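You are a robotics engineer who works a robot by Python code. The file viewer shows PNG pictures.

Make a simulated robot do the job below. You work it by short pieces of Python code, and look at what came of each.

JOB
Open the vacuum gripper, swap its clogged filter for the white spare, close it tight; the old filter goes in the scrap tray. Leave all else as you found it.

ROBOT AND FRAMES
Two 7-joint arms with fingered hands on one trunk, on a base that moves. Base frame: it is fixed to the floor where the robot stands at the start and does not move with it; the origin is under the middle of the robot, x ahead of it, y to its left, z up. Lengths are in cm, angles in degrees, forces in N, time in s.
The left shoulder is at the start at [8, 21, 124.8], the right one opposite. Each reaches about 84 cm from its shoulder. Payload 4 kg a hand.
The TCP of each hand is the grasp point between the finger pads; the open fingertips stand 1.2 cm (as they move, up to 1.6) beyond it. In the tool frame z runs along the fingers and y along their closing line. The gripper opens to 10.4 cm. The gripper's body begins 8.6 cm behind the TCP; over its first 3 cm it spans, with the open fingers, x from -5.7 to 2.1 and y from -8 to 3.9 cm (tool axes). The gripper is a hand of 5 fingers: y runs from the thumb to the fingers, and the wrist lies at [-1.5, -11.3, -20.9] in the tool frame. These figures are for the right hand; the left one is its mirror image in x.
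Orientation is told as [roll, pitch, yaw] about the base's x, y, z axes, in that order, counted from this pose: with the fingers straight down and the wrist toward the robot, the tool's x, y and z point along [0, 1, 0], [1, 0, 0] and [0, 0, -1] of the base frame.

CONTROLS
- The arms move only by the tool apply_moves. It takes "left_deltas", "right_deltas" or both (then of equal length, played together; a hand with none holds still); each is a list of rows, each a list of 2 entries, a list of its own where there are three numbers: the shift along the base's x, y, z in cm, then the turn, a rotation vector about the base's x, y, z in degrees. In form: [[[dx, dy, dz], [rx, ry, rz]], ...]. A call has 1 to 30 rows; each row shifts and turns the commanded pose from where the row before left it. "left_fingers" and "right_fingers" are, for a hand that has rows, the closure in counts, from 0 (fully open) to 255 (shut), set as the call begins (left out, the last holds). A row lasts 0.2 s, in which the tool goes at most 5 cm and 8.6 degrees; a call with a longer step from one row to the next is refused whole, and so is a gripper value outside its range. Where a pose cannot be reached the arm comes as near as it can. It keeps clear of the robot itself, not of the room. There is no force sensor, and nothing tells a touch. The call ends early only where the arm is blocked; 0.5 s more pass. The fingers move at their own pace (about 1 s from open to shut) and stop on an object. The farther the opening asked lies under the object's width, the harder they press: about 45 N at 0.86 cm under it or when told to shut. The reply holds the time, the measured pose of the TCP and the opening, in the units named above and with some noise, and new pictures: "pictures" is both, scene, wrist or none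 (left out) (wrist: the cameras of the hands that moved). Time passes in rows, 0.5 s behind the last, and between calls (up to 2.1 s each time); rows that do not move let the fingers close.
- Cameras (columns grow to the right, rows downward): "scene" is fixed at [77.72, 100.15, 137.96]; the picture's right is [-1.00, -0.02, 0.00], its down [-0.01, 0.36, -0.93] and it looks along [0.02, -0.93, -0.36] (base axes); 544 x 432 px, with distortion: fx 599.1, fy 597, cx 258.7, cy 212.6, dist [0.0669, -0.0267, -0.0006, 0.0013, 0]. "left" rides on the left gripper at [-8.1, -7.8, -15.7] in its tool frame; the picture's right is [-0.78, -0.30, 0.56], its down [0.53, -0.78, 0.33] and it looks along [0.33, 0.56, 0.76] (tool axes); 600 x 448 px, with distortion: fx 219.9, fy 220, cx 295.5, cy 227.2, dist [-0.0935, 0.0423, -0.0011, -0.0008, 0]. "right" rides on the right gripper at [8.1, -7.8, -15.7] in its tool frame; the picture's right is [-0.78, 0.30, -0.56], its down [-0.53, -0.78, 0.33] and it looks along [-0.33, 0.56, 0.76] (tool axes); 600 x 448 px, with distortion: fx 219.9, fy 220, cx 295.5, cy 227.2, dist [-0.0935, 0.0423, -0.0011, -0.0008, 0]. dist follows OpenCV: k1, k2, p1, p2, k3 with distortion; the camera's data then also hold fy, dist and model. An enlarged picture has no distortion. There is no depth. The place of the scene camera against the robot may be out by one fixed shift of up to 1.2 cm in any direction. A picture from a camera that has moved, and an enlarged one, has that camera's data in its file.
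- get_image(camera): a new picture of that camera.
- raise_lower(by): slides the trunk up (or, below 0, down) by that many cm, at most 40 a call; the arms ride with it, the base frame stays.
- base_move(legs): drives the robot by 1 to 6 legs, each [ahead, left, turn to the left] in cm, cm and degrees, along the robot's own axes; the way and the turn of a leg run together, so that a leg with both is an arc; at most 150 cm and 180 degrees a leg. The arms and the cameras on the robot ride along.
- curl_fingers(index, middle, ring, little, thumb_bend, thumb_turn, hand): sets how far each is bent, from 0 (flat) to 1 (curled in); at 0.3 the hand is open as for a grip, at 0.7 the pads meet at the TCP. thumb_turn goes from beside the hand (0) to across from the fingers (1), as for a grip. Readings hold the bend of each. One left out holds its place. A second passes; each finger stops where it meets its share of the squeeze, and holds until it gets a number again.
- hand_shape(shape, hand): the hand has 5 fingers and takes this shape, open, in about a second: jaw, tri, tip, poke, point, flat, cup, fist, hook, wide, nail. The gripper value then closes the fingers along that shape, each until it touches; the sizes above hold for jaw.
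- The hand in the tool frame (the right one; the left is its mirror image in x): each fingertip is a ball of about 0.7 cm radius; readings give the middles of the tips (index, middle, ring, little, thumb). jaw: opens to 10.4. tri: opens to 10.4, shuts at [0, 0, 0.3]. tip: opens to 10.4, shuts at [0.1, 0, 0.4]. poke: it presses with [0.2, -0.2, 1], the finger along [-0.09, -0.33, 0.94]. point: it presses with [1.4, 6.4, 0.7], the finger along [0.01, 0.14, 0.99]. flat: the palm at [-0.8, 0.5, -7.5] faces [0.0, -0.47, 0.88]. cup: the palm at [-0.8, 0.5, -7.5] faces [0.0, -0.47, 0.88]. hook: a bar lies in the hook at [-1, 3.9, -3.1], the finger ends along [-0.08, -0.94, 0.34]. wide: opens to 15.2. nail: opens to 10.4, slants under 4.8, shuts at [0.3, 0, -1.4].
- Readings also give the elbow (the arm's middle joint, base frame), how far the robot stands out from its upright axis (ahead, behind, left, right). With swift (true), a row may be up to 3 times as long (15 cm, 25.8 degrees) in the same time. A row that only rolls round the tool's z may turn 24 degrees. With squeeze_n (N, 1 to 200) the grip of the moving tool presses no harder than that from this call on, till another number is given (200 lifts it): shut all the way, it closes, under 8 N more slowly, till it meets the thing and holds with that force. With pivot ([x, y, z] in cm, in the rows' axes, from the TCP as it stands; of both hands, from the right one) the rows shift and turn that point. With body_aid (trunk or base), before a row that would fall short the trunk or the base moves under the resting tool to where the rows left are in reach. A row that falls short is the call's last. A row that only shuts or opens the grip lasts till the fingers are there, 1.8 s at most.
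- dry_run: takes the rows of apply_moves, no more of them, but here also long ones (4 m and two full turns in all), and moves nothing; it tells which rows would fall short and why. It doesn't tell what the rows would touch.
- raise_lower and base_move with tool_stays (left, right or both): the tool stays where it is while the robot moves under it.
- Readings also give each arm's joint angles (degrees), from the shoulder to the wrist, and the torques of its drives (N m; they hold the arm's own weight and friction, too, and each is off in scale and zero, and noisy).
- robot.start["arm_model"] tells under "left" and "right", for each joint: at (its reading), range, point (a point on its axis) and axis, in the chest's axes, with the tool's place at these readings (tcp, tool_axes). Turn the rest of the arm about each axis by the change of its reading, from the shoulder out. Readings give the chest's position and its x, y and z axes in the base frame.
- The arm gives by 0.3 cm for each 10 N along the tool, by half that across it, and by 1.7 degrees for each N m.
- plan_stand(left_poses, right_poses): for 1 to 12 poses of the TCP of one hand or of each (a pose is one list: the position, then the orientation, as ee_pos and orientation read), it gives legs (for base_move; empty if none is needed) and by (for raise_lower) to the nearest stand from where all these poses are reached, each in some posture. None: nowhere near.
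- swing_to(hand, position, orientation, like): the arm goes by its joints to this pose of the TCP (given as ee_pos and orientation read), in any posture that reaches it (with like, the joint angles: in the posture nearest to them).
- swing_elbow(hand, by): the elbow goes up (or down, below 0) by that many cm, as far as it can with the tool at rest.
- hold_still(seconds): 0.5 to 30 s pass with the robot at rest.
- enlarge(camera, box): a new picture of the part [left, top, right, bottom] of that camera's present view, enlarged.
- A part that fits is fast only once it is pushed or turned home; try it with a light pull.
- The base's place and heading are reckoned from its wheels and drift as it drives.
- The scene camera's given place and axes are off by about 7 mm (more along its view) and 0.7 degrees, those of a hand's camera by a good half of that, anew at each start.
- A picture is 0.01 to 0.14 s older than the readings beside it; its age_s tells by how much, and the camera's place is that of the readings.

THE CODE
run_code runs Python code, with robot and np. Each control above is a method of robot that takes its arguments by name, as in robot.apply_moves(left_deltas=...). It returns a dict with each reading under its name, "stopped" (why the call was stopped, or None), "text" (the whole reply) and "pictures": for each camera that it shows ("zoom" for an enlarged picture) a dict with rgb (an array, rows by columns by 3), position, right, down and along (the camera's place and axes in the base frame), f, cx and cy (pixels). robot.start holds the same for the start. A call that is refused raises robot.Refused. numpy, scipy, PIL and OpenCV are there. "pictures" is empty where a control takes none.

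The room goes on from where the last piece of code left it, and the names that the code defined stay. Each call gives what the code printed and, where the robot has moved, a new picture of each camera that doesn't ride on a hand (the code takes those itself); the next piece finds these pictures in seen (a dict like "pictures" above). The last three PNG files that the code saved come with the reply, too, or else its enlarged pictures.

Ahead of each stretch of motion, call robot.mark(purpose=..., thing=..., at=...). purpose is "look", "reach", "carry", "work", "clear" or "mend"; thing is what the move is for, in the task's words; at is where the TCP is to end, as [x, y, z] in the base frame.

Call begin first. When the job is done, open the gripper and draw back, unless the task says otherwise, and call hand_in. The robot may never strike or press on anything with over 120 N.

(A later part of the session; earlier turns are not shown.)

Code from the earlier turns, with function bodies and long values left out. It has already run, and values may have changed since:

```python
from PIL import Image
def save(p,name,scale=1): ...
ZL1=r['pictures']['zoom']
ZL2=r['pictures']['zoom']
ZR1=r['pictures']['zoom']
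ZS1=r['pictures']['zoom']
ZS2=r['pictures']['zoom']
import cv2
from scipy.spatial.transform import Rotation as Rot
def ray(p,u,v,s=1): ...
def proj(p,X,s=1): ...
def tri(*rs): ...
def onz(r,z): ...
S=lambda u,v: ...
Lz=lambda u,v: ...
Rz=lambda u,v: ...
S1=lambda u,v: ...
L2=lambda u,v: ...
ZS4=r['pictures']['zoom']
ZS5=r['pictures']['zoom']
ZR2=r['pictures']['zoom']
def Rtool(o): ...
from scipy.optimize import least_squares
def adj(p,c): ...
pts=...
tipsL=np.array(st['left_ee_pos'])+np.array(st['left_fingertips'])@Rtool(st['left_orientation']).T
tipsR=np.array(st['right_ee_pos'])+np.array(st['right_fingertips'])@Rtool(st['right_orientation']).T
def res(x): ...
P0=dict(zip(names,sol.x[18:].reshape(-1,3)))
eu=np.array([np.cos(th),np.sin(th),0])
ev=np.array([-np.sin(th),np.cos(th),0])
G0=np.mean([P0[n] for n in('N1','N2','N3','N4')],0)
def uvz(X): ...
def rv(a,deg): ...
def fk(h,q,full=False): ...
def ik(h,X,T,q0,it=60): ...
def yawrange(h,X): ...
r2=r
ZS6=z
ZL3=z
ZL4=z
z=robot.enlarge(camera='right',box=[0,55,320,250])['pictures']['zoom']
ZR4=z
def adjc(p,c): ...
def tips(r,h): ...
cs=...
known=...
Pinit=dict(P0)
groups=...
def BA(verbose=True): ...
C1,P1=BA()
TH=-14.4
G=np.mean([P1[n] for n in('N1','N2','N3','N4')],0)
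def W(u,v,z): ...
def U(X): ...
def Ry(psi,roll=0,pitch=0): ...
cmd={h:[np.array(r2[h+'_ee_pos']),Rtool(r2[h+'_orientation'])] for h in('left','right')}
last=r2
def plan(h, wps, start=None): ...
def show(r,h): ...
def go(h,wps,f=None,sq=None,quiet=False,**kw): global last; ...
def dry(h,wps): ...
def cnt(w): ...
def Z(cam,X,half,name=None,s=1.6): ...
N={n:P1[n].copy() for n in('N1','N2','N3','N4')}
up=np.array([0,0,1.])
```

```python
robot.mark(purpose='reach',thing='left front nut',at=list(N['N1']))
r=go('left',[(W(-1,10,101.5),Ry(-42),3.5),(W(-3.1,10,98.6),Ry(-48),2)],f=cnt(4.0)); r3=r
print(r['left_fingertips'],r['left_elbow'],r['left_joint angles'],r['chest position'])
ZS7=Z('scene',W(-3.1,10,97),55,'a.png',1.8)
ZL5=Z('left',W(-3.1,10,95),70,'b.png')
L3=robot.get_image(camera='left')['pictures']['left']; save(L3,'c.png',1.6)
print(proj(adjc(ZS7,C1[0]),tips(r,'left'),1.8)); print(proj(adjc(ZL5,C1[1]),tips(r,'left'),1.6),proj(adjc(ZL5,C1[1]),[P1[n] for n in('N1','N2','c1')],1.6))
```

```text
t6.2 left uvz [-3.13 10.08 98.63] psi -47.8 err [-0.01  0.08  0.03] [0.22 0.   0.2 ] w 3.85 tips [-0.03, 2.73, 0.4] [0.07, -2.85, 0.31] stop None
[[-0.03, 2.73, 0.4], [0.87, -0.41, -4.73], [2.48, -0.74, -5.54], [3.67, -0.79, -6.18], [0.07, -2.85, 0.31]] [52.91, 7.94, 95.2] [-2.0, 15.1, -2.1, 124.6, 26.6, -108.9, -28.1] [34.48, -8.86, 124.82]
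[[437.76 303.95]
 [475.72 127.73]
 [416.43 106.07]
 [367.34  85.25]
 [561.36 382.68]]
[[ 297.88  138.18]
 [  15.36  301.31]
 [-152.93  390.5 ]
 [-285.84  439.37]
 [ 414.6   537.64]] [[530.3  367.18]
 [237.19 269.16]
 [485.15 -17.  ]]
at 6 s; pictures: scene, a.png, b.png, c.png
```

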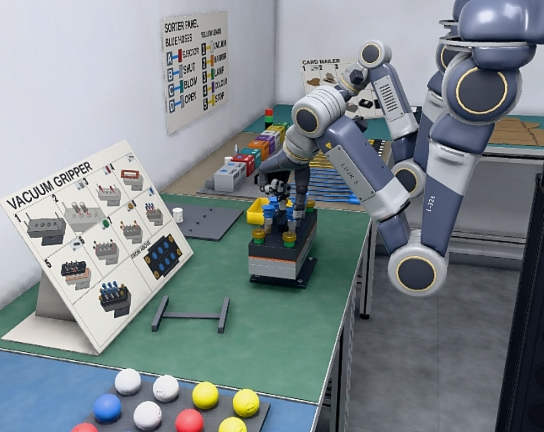

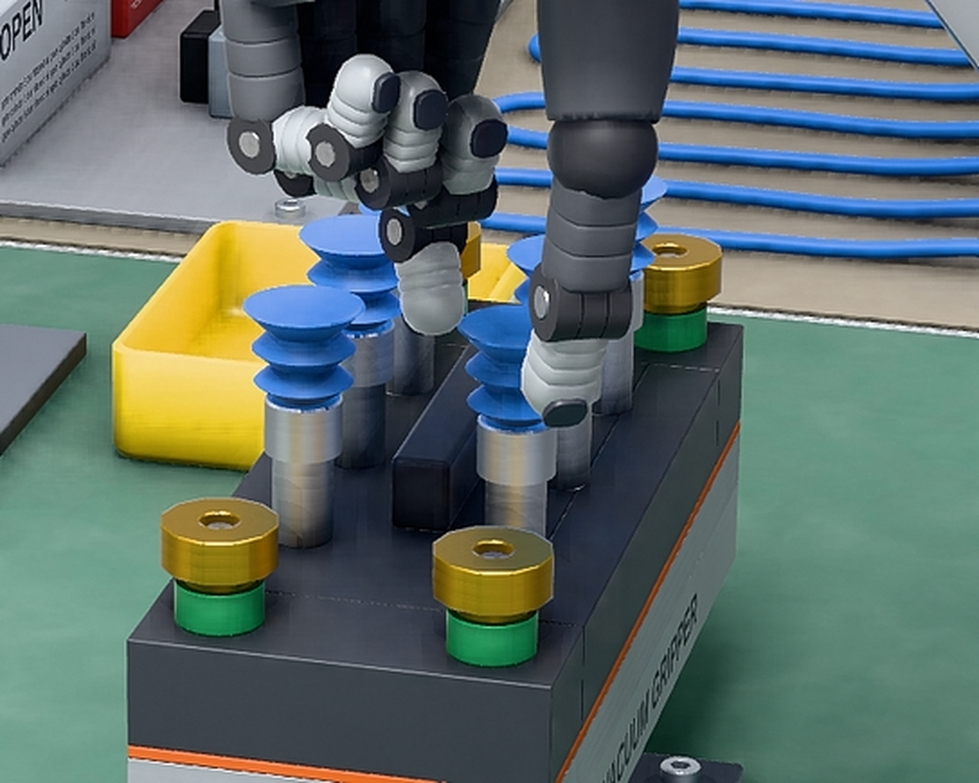

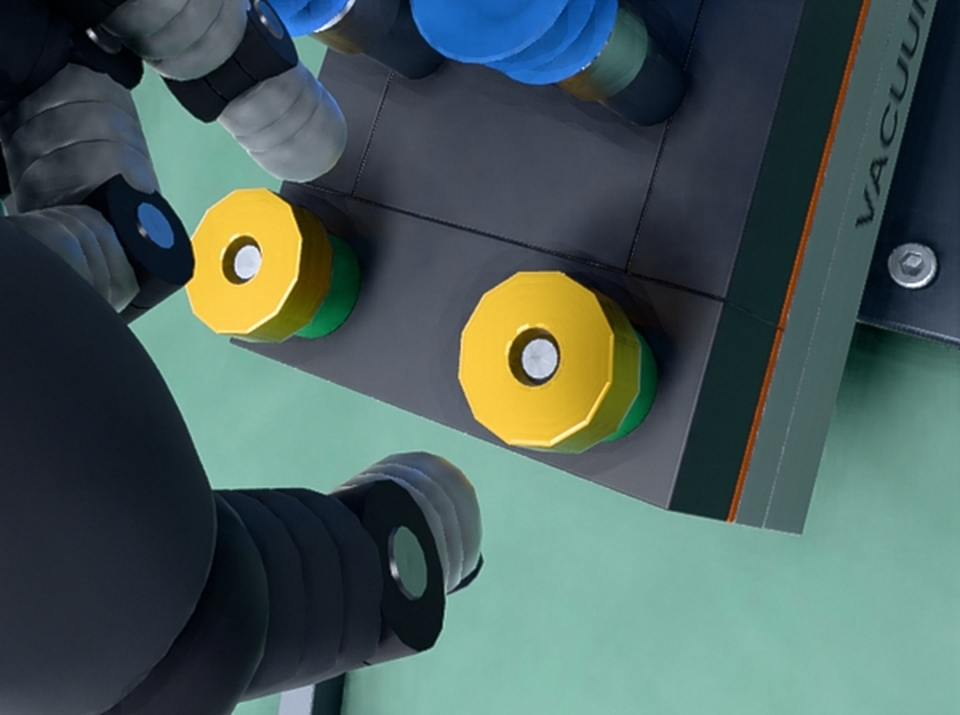

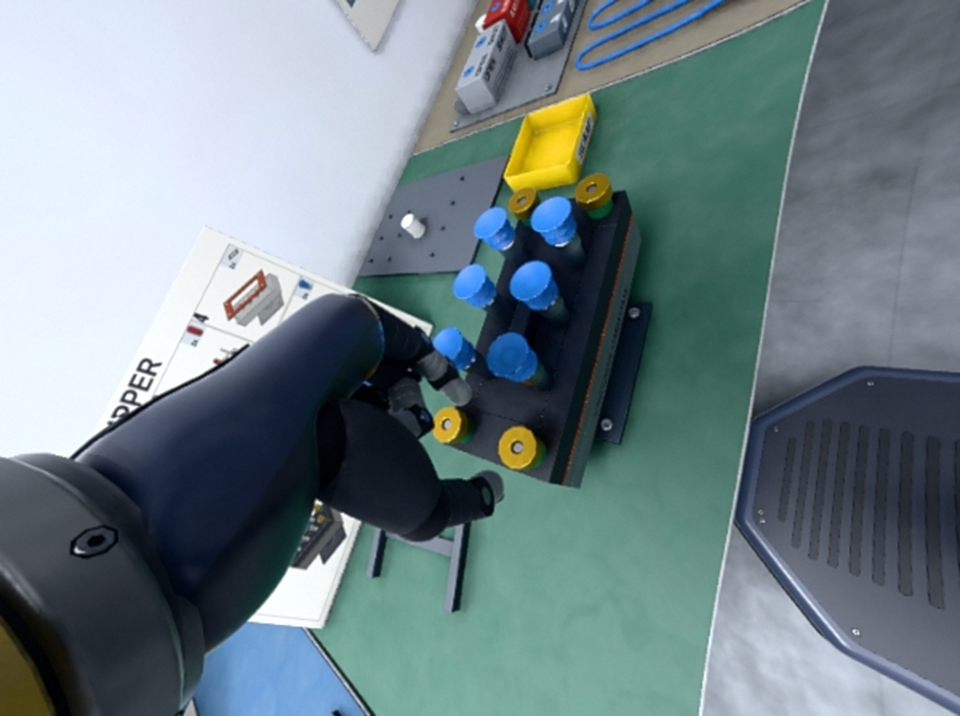

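```python
known=known[:6]
T3=tips(r3,'left')
known+=[(T3[0],0,ZS7,1.8,0,433,304,3),(T3[4],0,ZS7,1.8,0,561,387,3),(T3[0],1,ZL5,1.6,0,296,131,4),(T3[4],1,ZL5,1.6,0,415,520,7)]
cs['L5']=(1,ZL5,1.6,0); cs['L6']=(1,L3,1.6,0)
pts['N1'].append(('L5',534,356.5)); pts['N2'].append(('L5',243,260)); pts['k1'].append(('L5',668,508)); pts['k2'].append(('L5',230,341)); pts['sc1'].append(('L5',913,264)); pts['b1'].append(('L5',803,534))
pts['N3'].append(('L6',594,186)); pts['N4'].append(('L6',523,197)); pts['sc2'].append(('L6',634,313)); pts['spare'].append(('L6',408,219)); pts['k3'].append(('L6',625,191))
Pinit=dict(P1)
C1,P1=BA()
```

```text
[[ 0.58 -1.48  0.99  0.   -0.33 -0.2 ]
 [ 0.22 -0.11  0.84 -0.03 -0.23 -0.83]
 [-0.05  0.4  -0.49  0.2  -0.26 -0.21]] [ 0.48  0.03 -0.06] 51.90191893449739
N1 [73.89 -8.76 93.4 ] [0.04 0.05 0.06]
N2 [ 79.89 -10.26  93.39] [0.04 0.05 0.06]
N3 [ 68.98 -28.15  93.41] [0.08 0.09 0.06]
N4 [ 74.99 -29.7   93.4 ] [0.09 0.1  0.07]
c1 [ 73.25 -13.74  96.74] [0.06 0.07 0.06]
c2 [ 72.03 -18.62  96.73] [0.06 0.07 0.06]
c3 [ 70.82 -23.52  96.73] [0.07 0.08 0.06]
c4 [ 78.06 -14.99  96.73] [0.05 0.06 0.06]
c5 [ 76.88 -19.83  96.73] [0.06 0.08 0.06]
c6 [ 75.65 -24.67  96.72] [0.07 0.08 0.06]
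spare [101.88 -46.18  84.06] [0.13 0.15 0.1 ]
p1 [ 97.78 -40.06  81.3 ] [0.12 0.13 0.1 ]
p2 [ 96.57 -44.93  81.3 ] [0.12 0.15 0.1 ]
p3 [ 95.34 -49.79  81.3 ] [0.12 0.16 0.1 ]
p4 [ 94.13 -54.69  81.3 ] [0.13 0.18 0.1 ]
mat [ 90.27 -35.05  80.71] [0.11 0.12 0.1 ]
sc1 [ 71.32 -12.64  81.33] [0.06 0.06 0.09]
sc2 [ 68.62 -23.52  81.33] [0.08 0.09 0.09]
b1 [72.59 -6.82 84.66] [0.07 0.05 0.14]
h1 [85.85  5.85 81.3 ] [0.09 0.1  0.11]
h2 [97.92  5.37 81.29] [0.11 0.12 0.11]
h3 [85.49 -4.98 81.3 ] [0.09 0.1  0.11]
h4 [97.47 -5.28 81.29] [0.12 0.13 0.11]
k2 [81.89 -9.16 91.01] [0.04 0.05 0.06]
k4 [ 76.31 -31.61  91.01] [0.1  0.1  0.07]
k3 [ 67.   -29.32  91.  ] [0.08 0.1  0.07]
k1 [72.63 -6.83 91.03] [0.05 0.05 0.07]
[ 0.53 -1.34  0.9   0.   -0.54 -0.33  0.72 -0.37  2.81 -0.07 -0.66 -2.38 -0.17  1.32 -1.64  0.58 -0.75 -0.6   0.6   0.04 -0.1  -0.11  0.35  0.06 -1.8  -0.78
 -0.24 -0.8  -1.44  0.59 -0.02  0.32  0.84 -0.27 -0.54  0.86  0.59 -1.29 -1.21  0.44  0.39 -0.34  0.17  0.24 -0.42 -0.01  0.31  0.67  0.1  -0.51  0.2   0.19
  0.11 -1.57  1.25  0.86 -0.84 -0.01  0.9  -0.28  0.21 -0.69  1.75 -0.07 -0.22 -0.19  0.98  0.69  0.49  0.07 -0.07 -0.09  0.37  0.8   0.04  0.08 -0.58 -0.24
  0.52  0.8   0.57  1.25 -0.55  0.12  0.56 -0.03 -0.   -0.28 -0.46  0.3  -0.17 -0.58 -0.04  0.55  0.3   0.29  0.08  0.3  -0.2   0.11 -0.25 -0.1  -0.17 -0.08
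  0.14  0.17 -0.22 -0.52  0.08 -0.35  1.22 -0.46  0.54  0.45 -0.12  1.44  0.04 -0.73 -0.75 -0.15  0.33  0.59 -0.2   0.61  0.1  -0.38 -1.09  0.04  0.78 -0.23
 -0.18  0.33 -0.36  0.05 -0.76 -0.03  0.28  0.23  0.22  0.14 -0.01 -0.28 -0.8  -0.88 -0.02 -0.9  -0.62  1.19  1.11  1.77 -0.79 -0.55 -1.43  0.38 -0.14  0.1
  0.37  0.09  0.23 -0.29  0.06  0.6  -0.69 -0.23  0.65  0.17 -0.14  0.26 -0.06 -0.35 -0.29  0.27 -1.52  0.58  0.45 -1.29  1.53 -0.72  0.18 -0.48 -0.64 -0.46
 -0.14 -2.82  3.46 -0.03 -0.78 -0.37  0.31  0.29  1.02 -0.01 -0.69  0.45  0.99 -0.3  -1.59  0.27  0.21  0.15  0.01 -0.45 -1.42 -0.08  0.1  -0.5  -0.29  0.66
  0.28  0.09  0.24 -0.7  -0.22 -0.3  -0.49  0.15 -0.82 -1.17  0.67  2.25  0.38 -0.32 -1.06  0.33 -0.17 -0.47  1.14 -0.22  1.3  -0.91  1.54 -0.23  1.15  0.13
 -0.81  0.21 -1.08  0.11  0.17 -1.69 -1.21  0.73 -0.81 -0.2   0.74 -0.17 -0.22  0.29  0.11  0.28  0.05  0.06 -0.02 -0.17 -0.21  0.04 -0.12  0.06  0.02  0.09
 -0.23  0.12  0.02  0.03 -0.03  0.61 -0.19 -0.22 -0.2 ]
at 6 s; pictures: none, as the robot has not moved
```

```python
N={n:P1[n].copy() for n in('N1','N2','N3','N4')}
G=np.mean(list(N.values()),0)
robot.mark(purpose='reach',thing='left front nut',at=list(N['N1']-0.15*up))
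r=go('left',[(N['N1']+2.2*up,Ry(-46),3.5),(N['N1']-0.15*up,None,1.5)])
ZS8=Z('scene',N['N1']+up,45,'a.png',1.8)
r=go('left',[(None,None)],f=255,sq=35); print(r['left_joint torques'])
ZS9=Z('scene',N['N1']+up,45,'b.png',1.8)
ZL7=Z('left',N['N1'],60,'c.png')
```

```text
t7.8 left uvz [-3.31  9.7  93.23] psi -46.2 err [-0.25 -0.24 -0.02] [ 0.12  0.19 -0.2 ] w 3.89 tips [-0.03, 2.73, 0.4] [0.07, -2.85, 0.31] stop None
t9.3 left uvz [-3.47  9.51 93.12] psi -46.3 err [-0.45 -0.38 -0.13] [ 0.11  0.41 -0.3 ] w 1.87 tips [-0.18, 1.32, 0.29] [-0.19, -1.44, 0.23] stop None
[1.56, 7.93, 2.29, 7.24, -0.76, 1.47, -0.32]
at 9 s; pictures: scene, a.png, b.png, c.png
```

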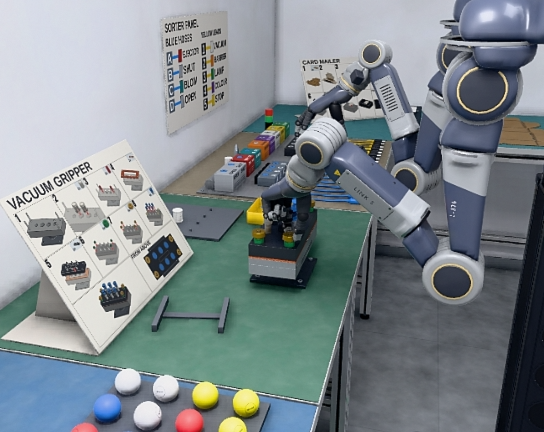

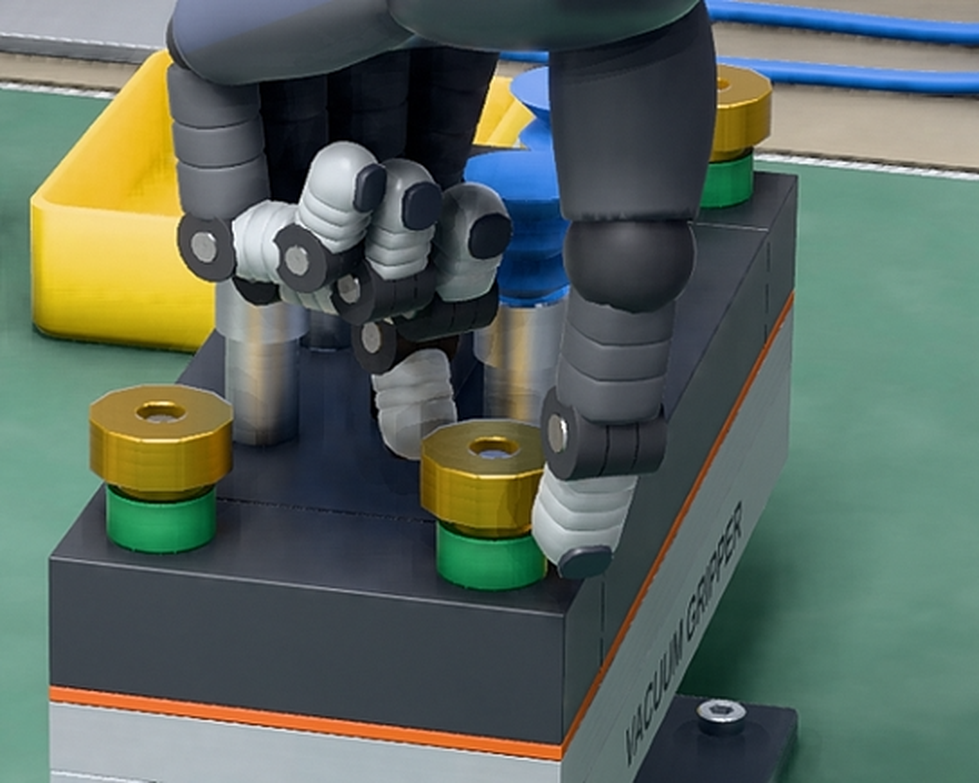

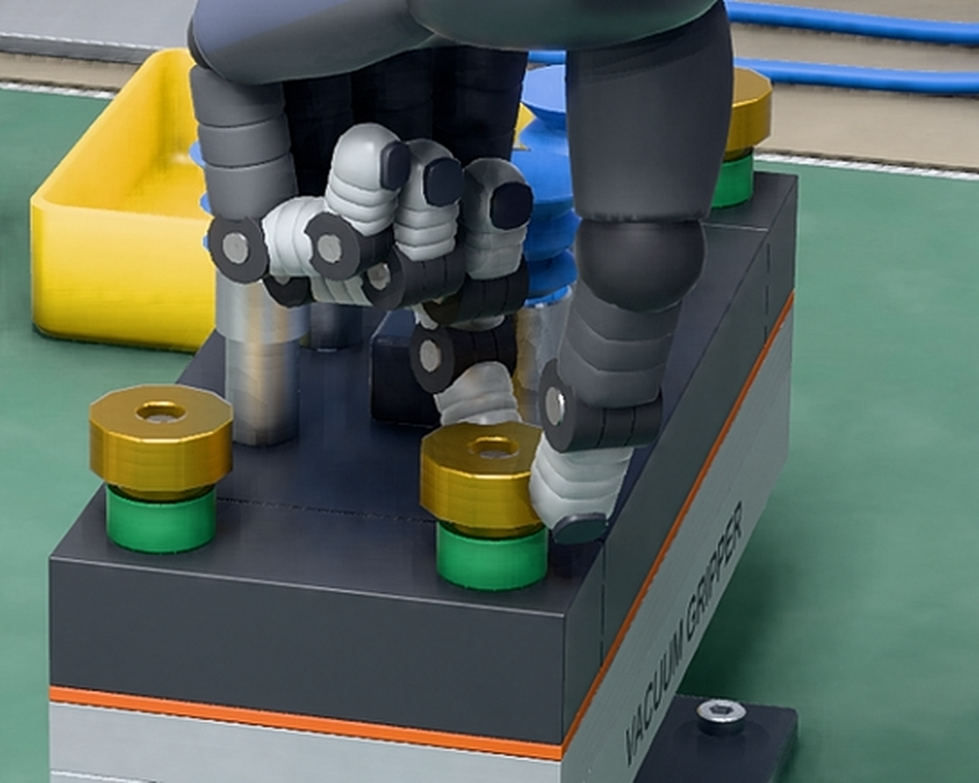

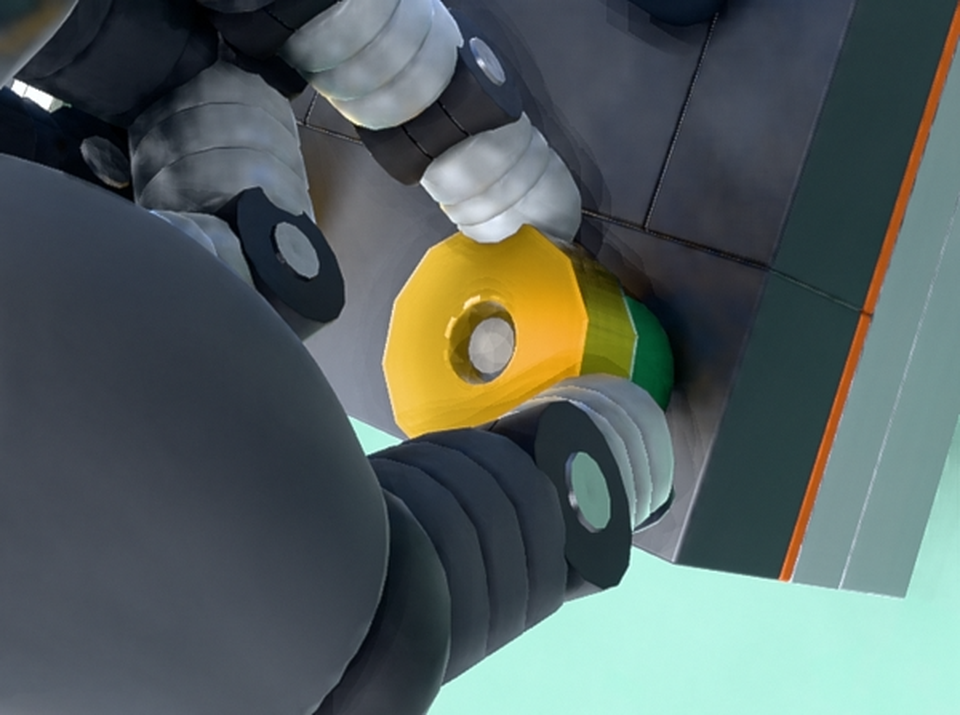

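```python
print(last['text'])
z=Z('scene',N['N1'],22,'a.png',1.6)
print(proj(adjc(z,C1[0]),tips(last,'left')[[0,4]],1.6),proj(adjc(z,C1[0]),N['N1'],1.6))
print(proj(adjc(ZL7,C1[1]),tips(last,'left')[[0,4]],1.6),proj(adjc(ZL7,C1[1]),N['N1'],1.6),ZL7['f'])
print(robot.dry_run(left_deltas=[[[0,0,0],[0,0,0]]])['text'])
def chest(r): return np.array(r['chest position']),np.array(r['chest axes'])
c,A=chest(last); x,t=fk('left',last['left_joint angles']); print(c+A.T@x, c+A@x,last['left_ee_pos'])
```

```text
t: 9.3
left_ee_pos: [73.44, -9.14, 93.12]
left_orientation: [-0.3, 0.3, -60.7]
left_grip_width: 1.87
left_shape: tip
left_bend: [0.65, 0.96, 0.98, 0.99, 0.62, 1.0]
left_fingertips: [[-0.18, 1.32, 0.29], [0.93, -0.35, -5.23], [2.44, -0.68, -6.02], [3.61, -0.79, -6.58], [-0.19, -1.44, 0.23]]
left_joint angles: [-2.5, 4.6, -2.9, 121.6, 23.7, -96.3, -32.0]
left_joint torques: [1.56, 7.93, 2.29, 7.24, -0.76, 1.47, -0.32]
left_elbow: [47.56, 9.45, 94.63]
right_ee_pos: [64.88, -47.56, 102.16]
right_orientation: [0.1, 0.1, -14.4]
right_grip_width: 10.37
right_shape: jaw
right_bend: [0.3, 0.3, 0.3, 0.3, 0.3, 0.97]
right_fingertips: [[0.64, 5.82, 0.28], [-1.15, 5.97, 0.43], [-2.91, 5.91, -0.03], [-4.33, 5.65, -1.89], [-0.06, -5.92, 0.27]]
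right_joint angles: [27.6, 21.4, 0.0, 128.6, 17.9, -115.2, -14.7]
right_joint torques: [0.01, 6.85, -0.14, 2.76, 0.16, 1.03, -0.02]
right_elbow: [43.5, -37.52, 96.51]
left joints allow a turn about the tool's z of: [200.0, -90.0]
trunk travel left (down, up): [-62.3, 21.7]
robot x, y, heading: [33.67, -8.7, -14.3]
stands out: [46.8, 27.0, 27.6, 36.2]
chest position: [34.39, -9.03, 124.79]
chest axes: [[0.9687, -0.2482, -0.0005], [0.2482, 0.9687, 0.0013], [0.0001, -0.0014, 1.0]]
[[433.3  350.13]
 [577.69 440.4 ]] [[441.45 361.03]]
[[531.55 218.75]
 [603.21 445.96]] [[483.6  355.43]] 1064.2
every row is in reach
left fingertips at the last pose, as now bent (base frame): [[74.4, -10.1, 92.9], [74.4, -8.0, 98.4], [75.7, -6.9, 99.2], [76.6, -6.3, 99.8], [72.9, -7.5, 93.0]]
[73.33 -9.02 93.19] [68.56  9.63 93.19] [73.44, -9.14, 93.12]
at 9 s; pictures: scene, a.png
```

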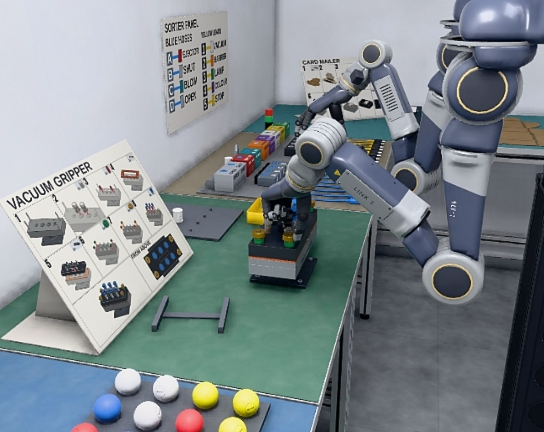

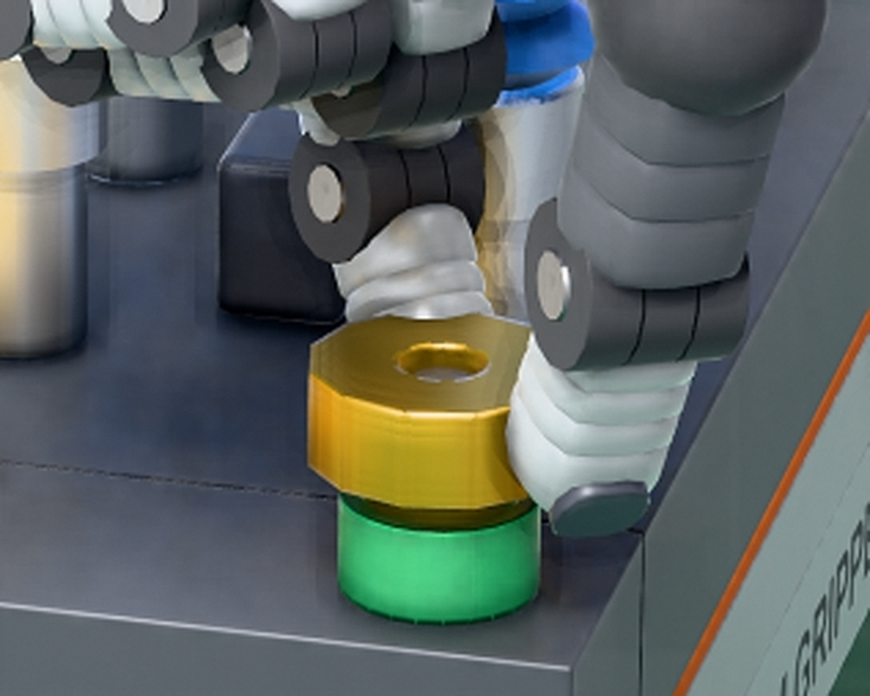

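```python
robot.mark(purpose='mend',thing='left front nut',at=list(N['N1']-0.15*up))
r=go('left',[(None,None)],f=cnt(3.6)); print(r['left_joint torques'],r['chest position'],r['left_elbow'],r['left_joint angles'],r['left_bend'])
print(r3['left_joint torques'])
z=Z('left',N['N1']+2*up,110,'a.png')
p=robot.get_image(camera='left')['pictures']['left']; print(p['position'])
```

```text
t10.7 left uvz [-3.22  9.85 93.24] psi -46.3 err [-0.12 -0.12 -0.01] [ 0.22  0.01 -0.3 ] w 3.96 tips [0.0, 2.49, 0.4] [0.05, -2.74, 0.18] stop None
[-0.14, 4.77, -0.01, 6.91, 0.57, 0.56, -0.11] [34.49, -8.98, 124.85] [48.04, 9.19, 94.71] [-2.3, 4.9, -2.7, 121.7, 23.6, -96.4, -32.1] [0.56, 0.93, 0.96, 0.96, 0.54, 1.0]
[0.17, 6.93, 0.35, 5.27, 0.53, 0.53, -0.15]
[ 62.81  -6.19 109.01]
at 11 s; pictures: scene, a.png
```

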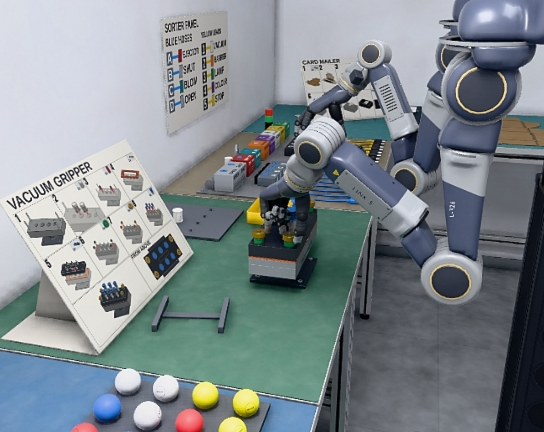

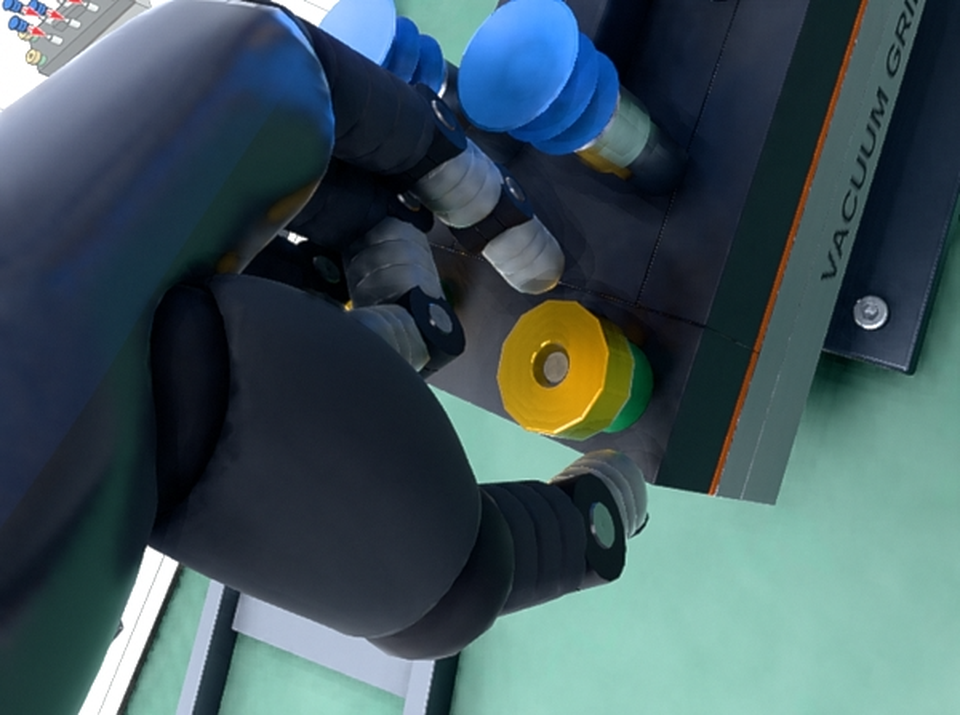

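```python
r4=last
ZL8=Z('left',N['N1'],50,'a.png'); ZS10=Z('scene',N['N1'],30,'b.png')
T4=tips(r4,'left')
print(proj(adjc(ZL8,C1[1]),T4[[0,4]],1.6),proj(adjc(ZL8,C1[1]),N['N1'],1.6),ZL8['f'])
print(proj(adjc(ZS10,C1[0]),T4[[0,4]],1.6),proj(adjc(ZS10,C1[0]),N['N1'],1.6))
def intool(r,h,X): return Rtool(r[h+'_orientation']).T@(np.array(X)-np.array(r[h+'_ee_pos']))
print(intool(r4,'left',N['N1']))
```

```text
[[459.25 123.21]
 [609.23 656.21]] [[484.6  357.98]] 1296.2
[[354.5  329.09]
 [550.66 449.66]] [[439.26 357.6 ]]
[ 0.17 -0.05 -0.16]
at 11 s; pictures: a.png, b.png
```

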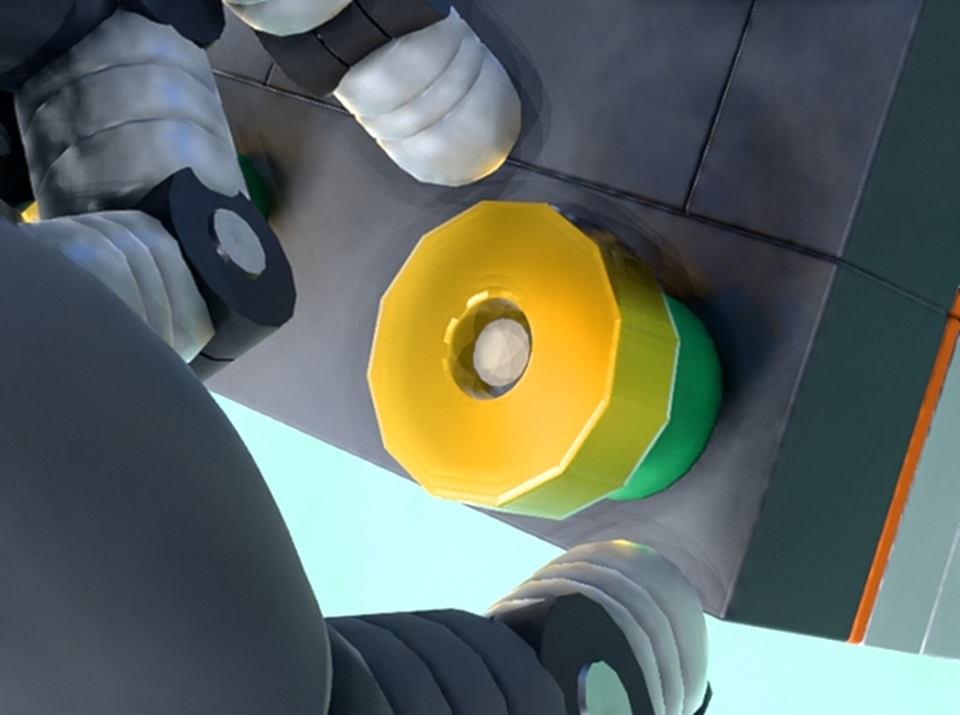

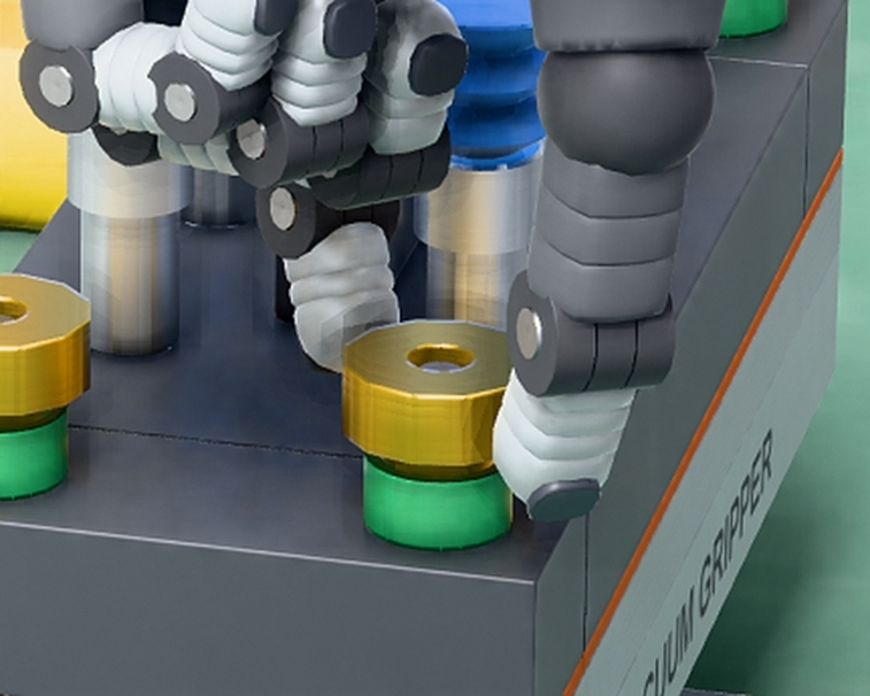

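```python
R=cmd['left'][1]
robot.mark(purpose='reach',thing='left front nut',at=list(N['N1']-0.15*up))
r=go('left',[(cmd['left'][0]+R@np.array([0.24,0,0]),None)]); print(intool(r,'left',N['N1']),r['left_joint torques'],r['chest position'])
r=go('left',[(None,None)],f=255,sq=22); print(intool(r,'left',N['N1']),r['left_joint torques'],r['chest position'])
ZL9=Z('left',N['N1'],50,'a.png'); ZS11=Z('scene',N['N1'],30,'b.png')
```

```text
t11.3 left uvz [-2.98 10.16 93.23] psi -46.3 err [-0.02 -0.   -0.02] [ 0.17  0.1  -0.3 ] w 3.92 tips [0.0, 2.49, 0.4] [0.05, -2.74, 0.18] stop None
[-0.22  0.01 -0.17] [0.15, 5.4, 0.17, 7.04, 0.62, 0.49, -0.12] [34.49, -8.98, 124.86]
t13.0 left uvz [-2.88 10.08 93.33] psi -46.3 err [ 0.05 -0.1   0.08] [ 0.14 -0.04 -0.3 ] w 2.09 tips [0.02, 1.75, 0.35] [-0.01, -1.77, 0.26] stop None
[-0.23 -0.11 -0.07] [-0.38, 4.03, -0.31, 7.33, 0.83, 0.09, -0.08] [34.53, -8.99, 124.86]
at 13 s; pictures: scene, a.png, b.png
```

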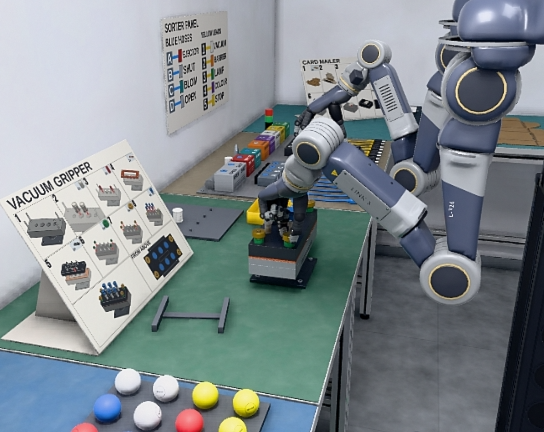

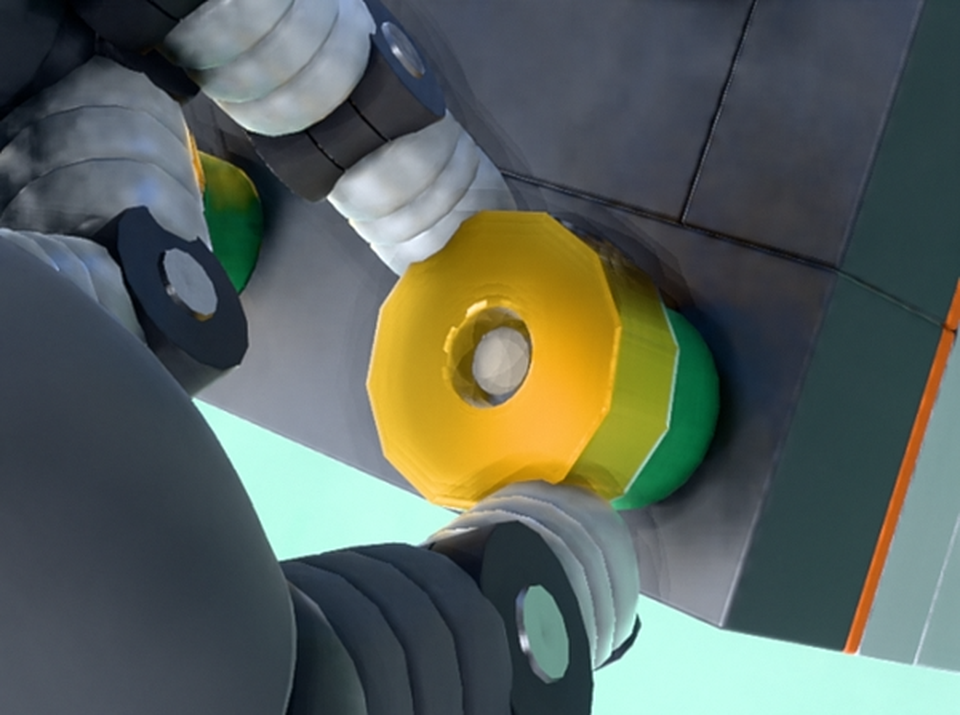

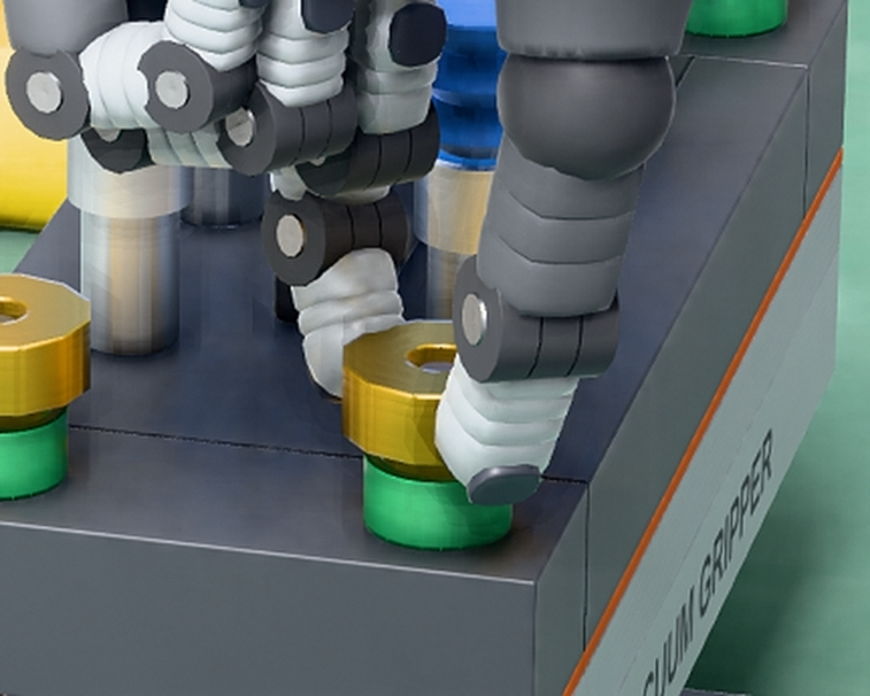

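```python
def topview(p,ci,X,half=2.2,n=440):
    g=(np.arange(n)+0.5)/n*2*half-half
    vv,uu=np.meshgrid(-g,-g)
    Pw=np.array(X)+uu.reshape(-1,1)*eu+vv.reshape(-1,1)*ev
    uv=proj(adjc(p,C1[ci]),Pw).reshape(n,n,2).astype(np.float32)
    return cv2.remap(np.ascontiguousarray(p['rgb']).astype(np.uint8),uv[...,0],uv[...,1],cv2.INTER_CUBIC)
def grid(im,half=2.2,step=0.5):
    im=im.copy();n=im.shape[0]
    cv2.line(im,(n//2,0),(n//2,n),(255,0,0),1);cv2.line(im,(0,n//2),(n,n//2),(255,0,0),1)
    return im
def side(ims,name): Image.fromarray(np.hstack(ims)).save(name)
def arc(h,X,psi0,psi1,off0,off1,z0,z1,step=8.0):
    n=int(np.ceil(abs(psi1-psi0)/step)); w=[]
    for k in range(1,n+1):
        t=k/n;R=Ry(psi0+(psi1-psi0)*t);o=np.array(off0)*(1-t)+np.array(off1)*t
        p=np.array([X[0],X[1],z0+(z1-z0)*t])+R@np.array([o[0],o[1],0]); w.append((p,R,4,8.5))
    return w
robot.mark(purpose='work',thing='left front nut',at=list(N['N1']-0.15*up))
r=go('left',arc('left',N['N1'],-46,-1,(0.24,0),(0.05,0.03),93.25,93.28)); print(intool(r,'left',N['N1']),r['left_joint torques'],r['chest position'])
ZL10=Z('left',N['N1'],50,'a.png'); ZS12=Z('scene',N['N1'],30,'b.png')
side([grid(topview(ZL9,1,N['N1'])),grid(topview(ZL10,1,N['N1']))],'c.png')
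```

```text
t14.6 left uvz [-3.03 10.38 93.12] psi -1.0 err [ 0.14  0.31 -0.16] [ 0.1  -0.03  0.  ] w 1.84 tips [-0.02, 1.67, 0.41] [0.19, -1.7, 0.19] stop None
[-0.38 -0.09 -0.28] [-1.55, 4.33, -2.1, 7.17, 0.95, 0.69, 0.04] [34.46, -8.89, 124.84]
at 15 s; pictures: scene, a.png, b.png, c.png
```

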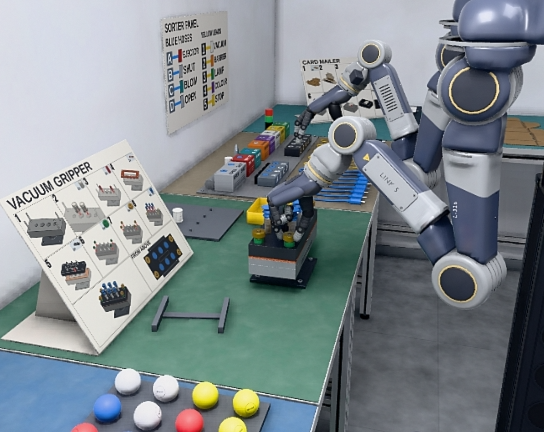

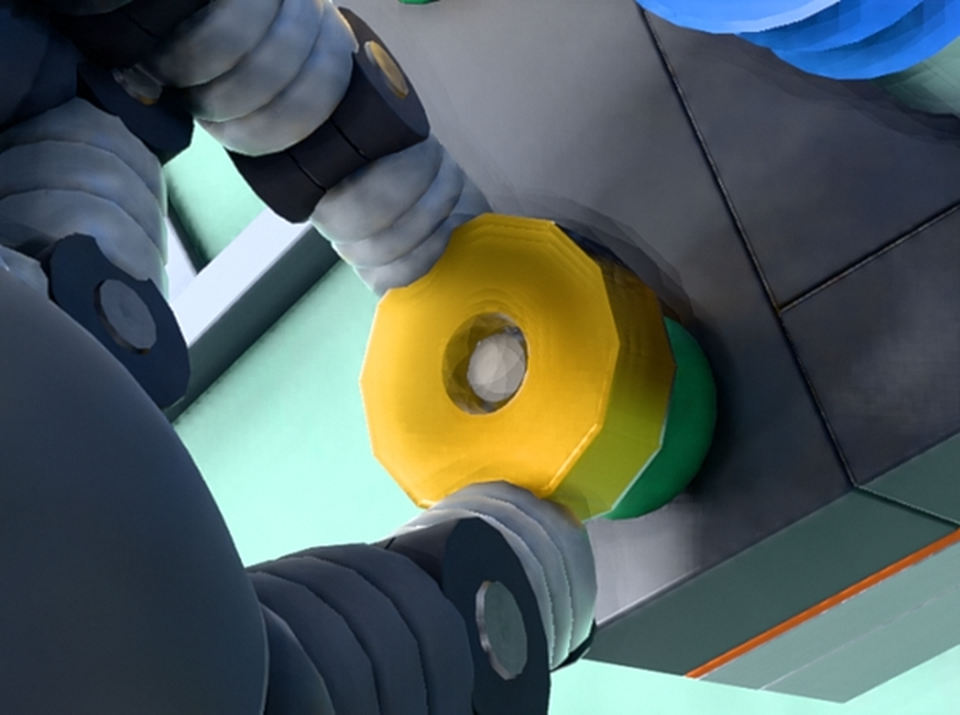

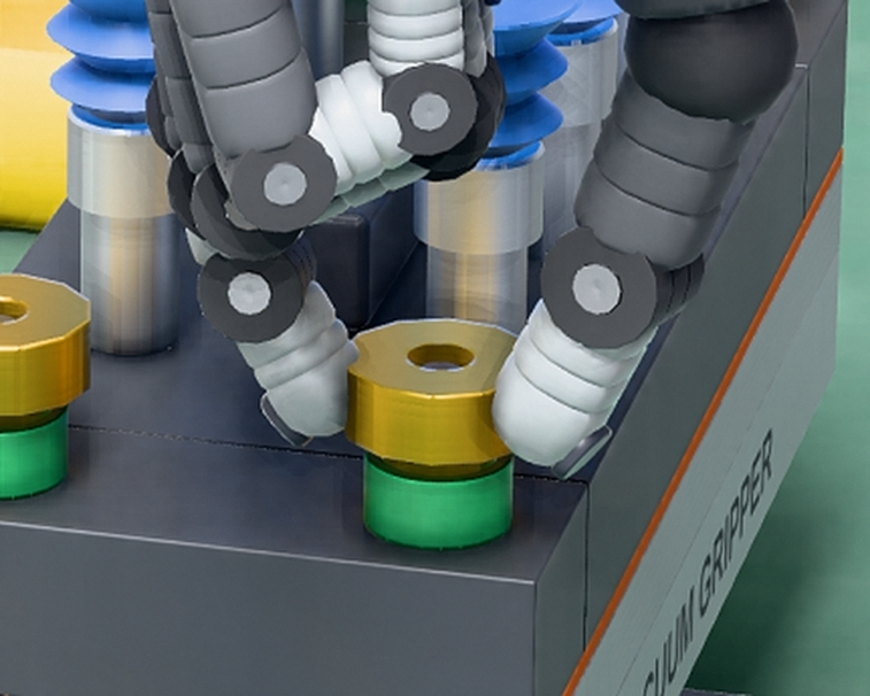

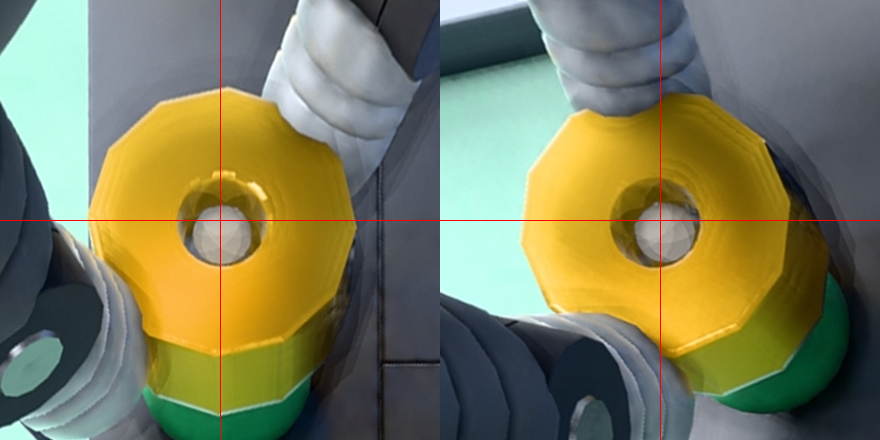

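```python
r=go('left',arc('left',N['N1'],-1,54,(0.05,0.03),(-0.12,0.03),93.28,93.36)); print(intool(r,'left',N['N1']),r['left_joint torques'],r['chest position'],r['left_joint angles'],r['left_elbow'])
ZL11=Z('left',N['N1']+2*up,110,'a.png'); ZS13=Z('scene',N['N1'],30,'b.png'); ZL12=Z('left',N['N1'],50)
side([grid(topview(ZL10,1,N['N1'])),grid(topview(ZL12,1,N['N1']))],'c.png')
```

```text
t16.6 left uvz [-3.27 10.25 93.27] psi 54.2 err [-0.17  0.35 -0.09] [0.46 0.38 0.2 ] w 1.89 tips [-0.06, 1.51, 0.33] [0.28, -1.79, 0.19] stop None
[-0.26 -0.12 -0.13] [-0.39, 10.02, -2.63, 6.14, -0.35, 2.07, 0.18] [34.2, -8.98, 124.81] [-62.5, 17.0, 25.4, 109.5, -50.7, -115.9, 65.2] [48.11, 2.48, 95.44]
at 17 s; pictures: scene, a.png, b.png, c.png
```

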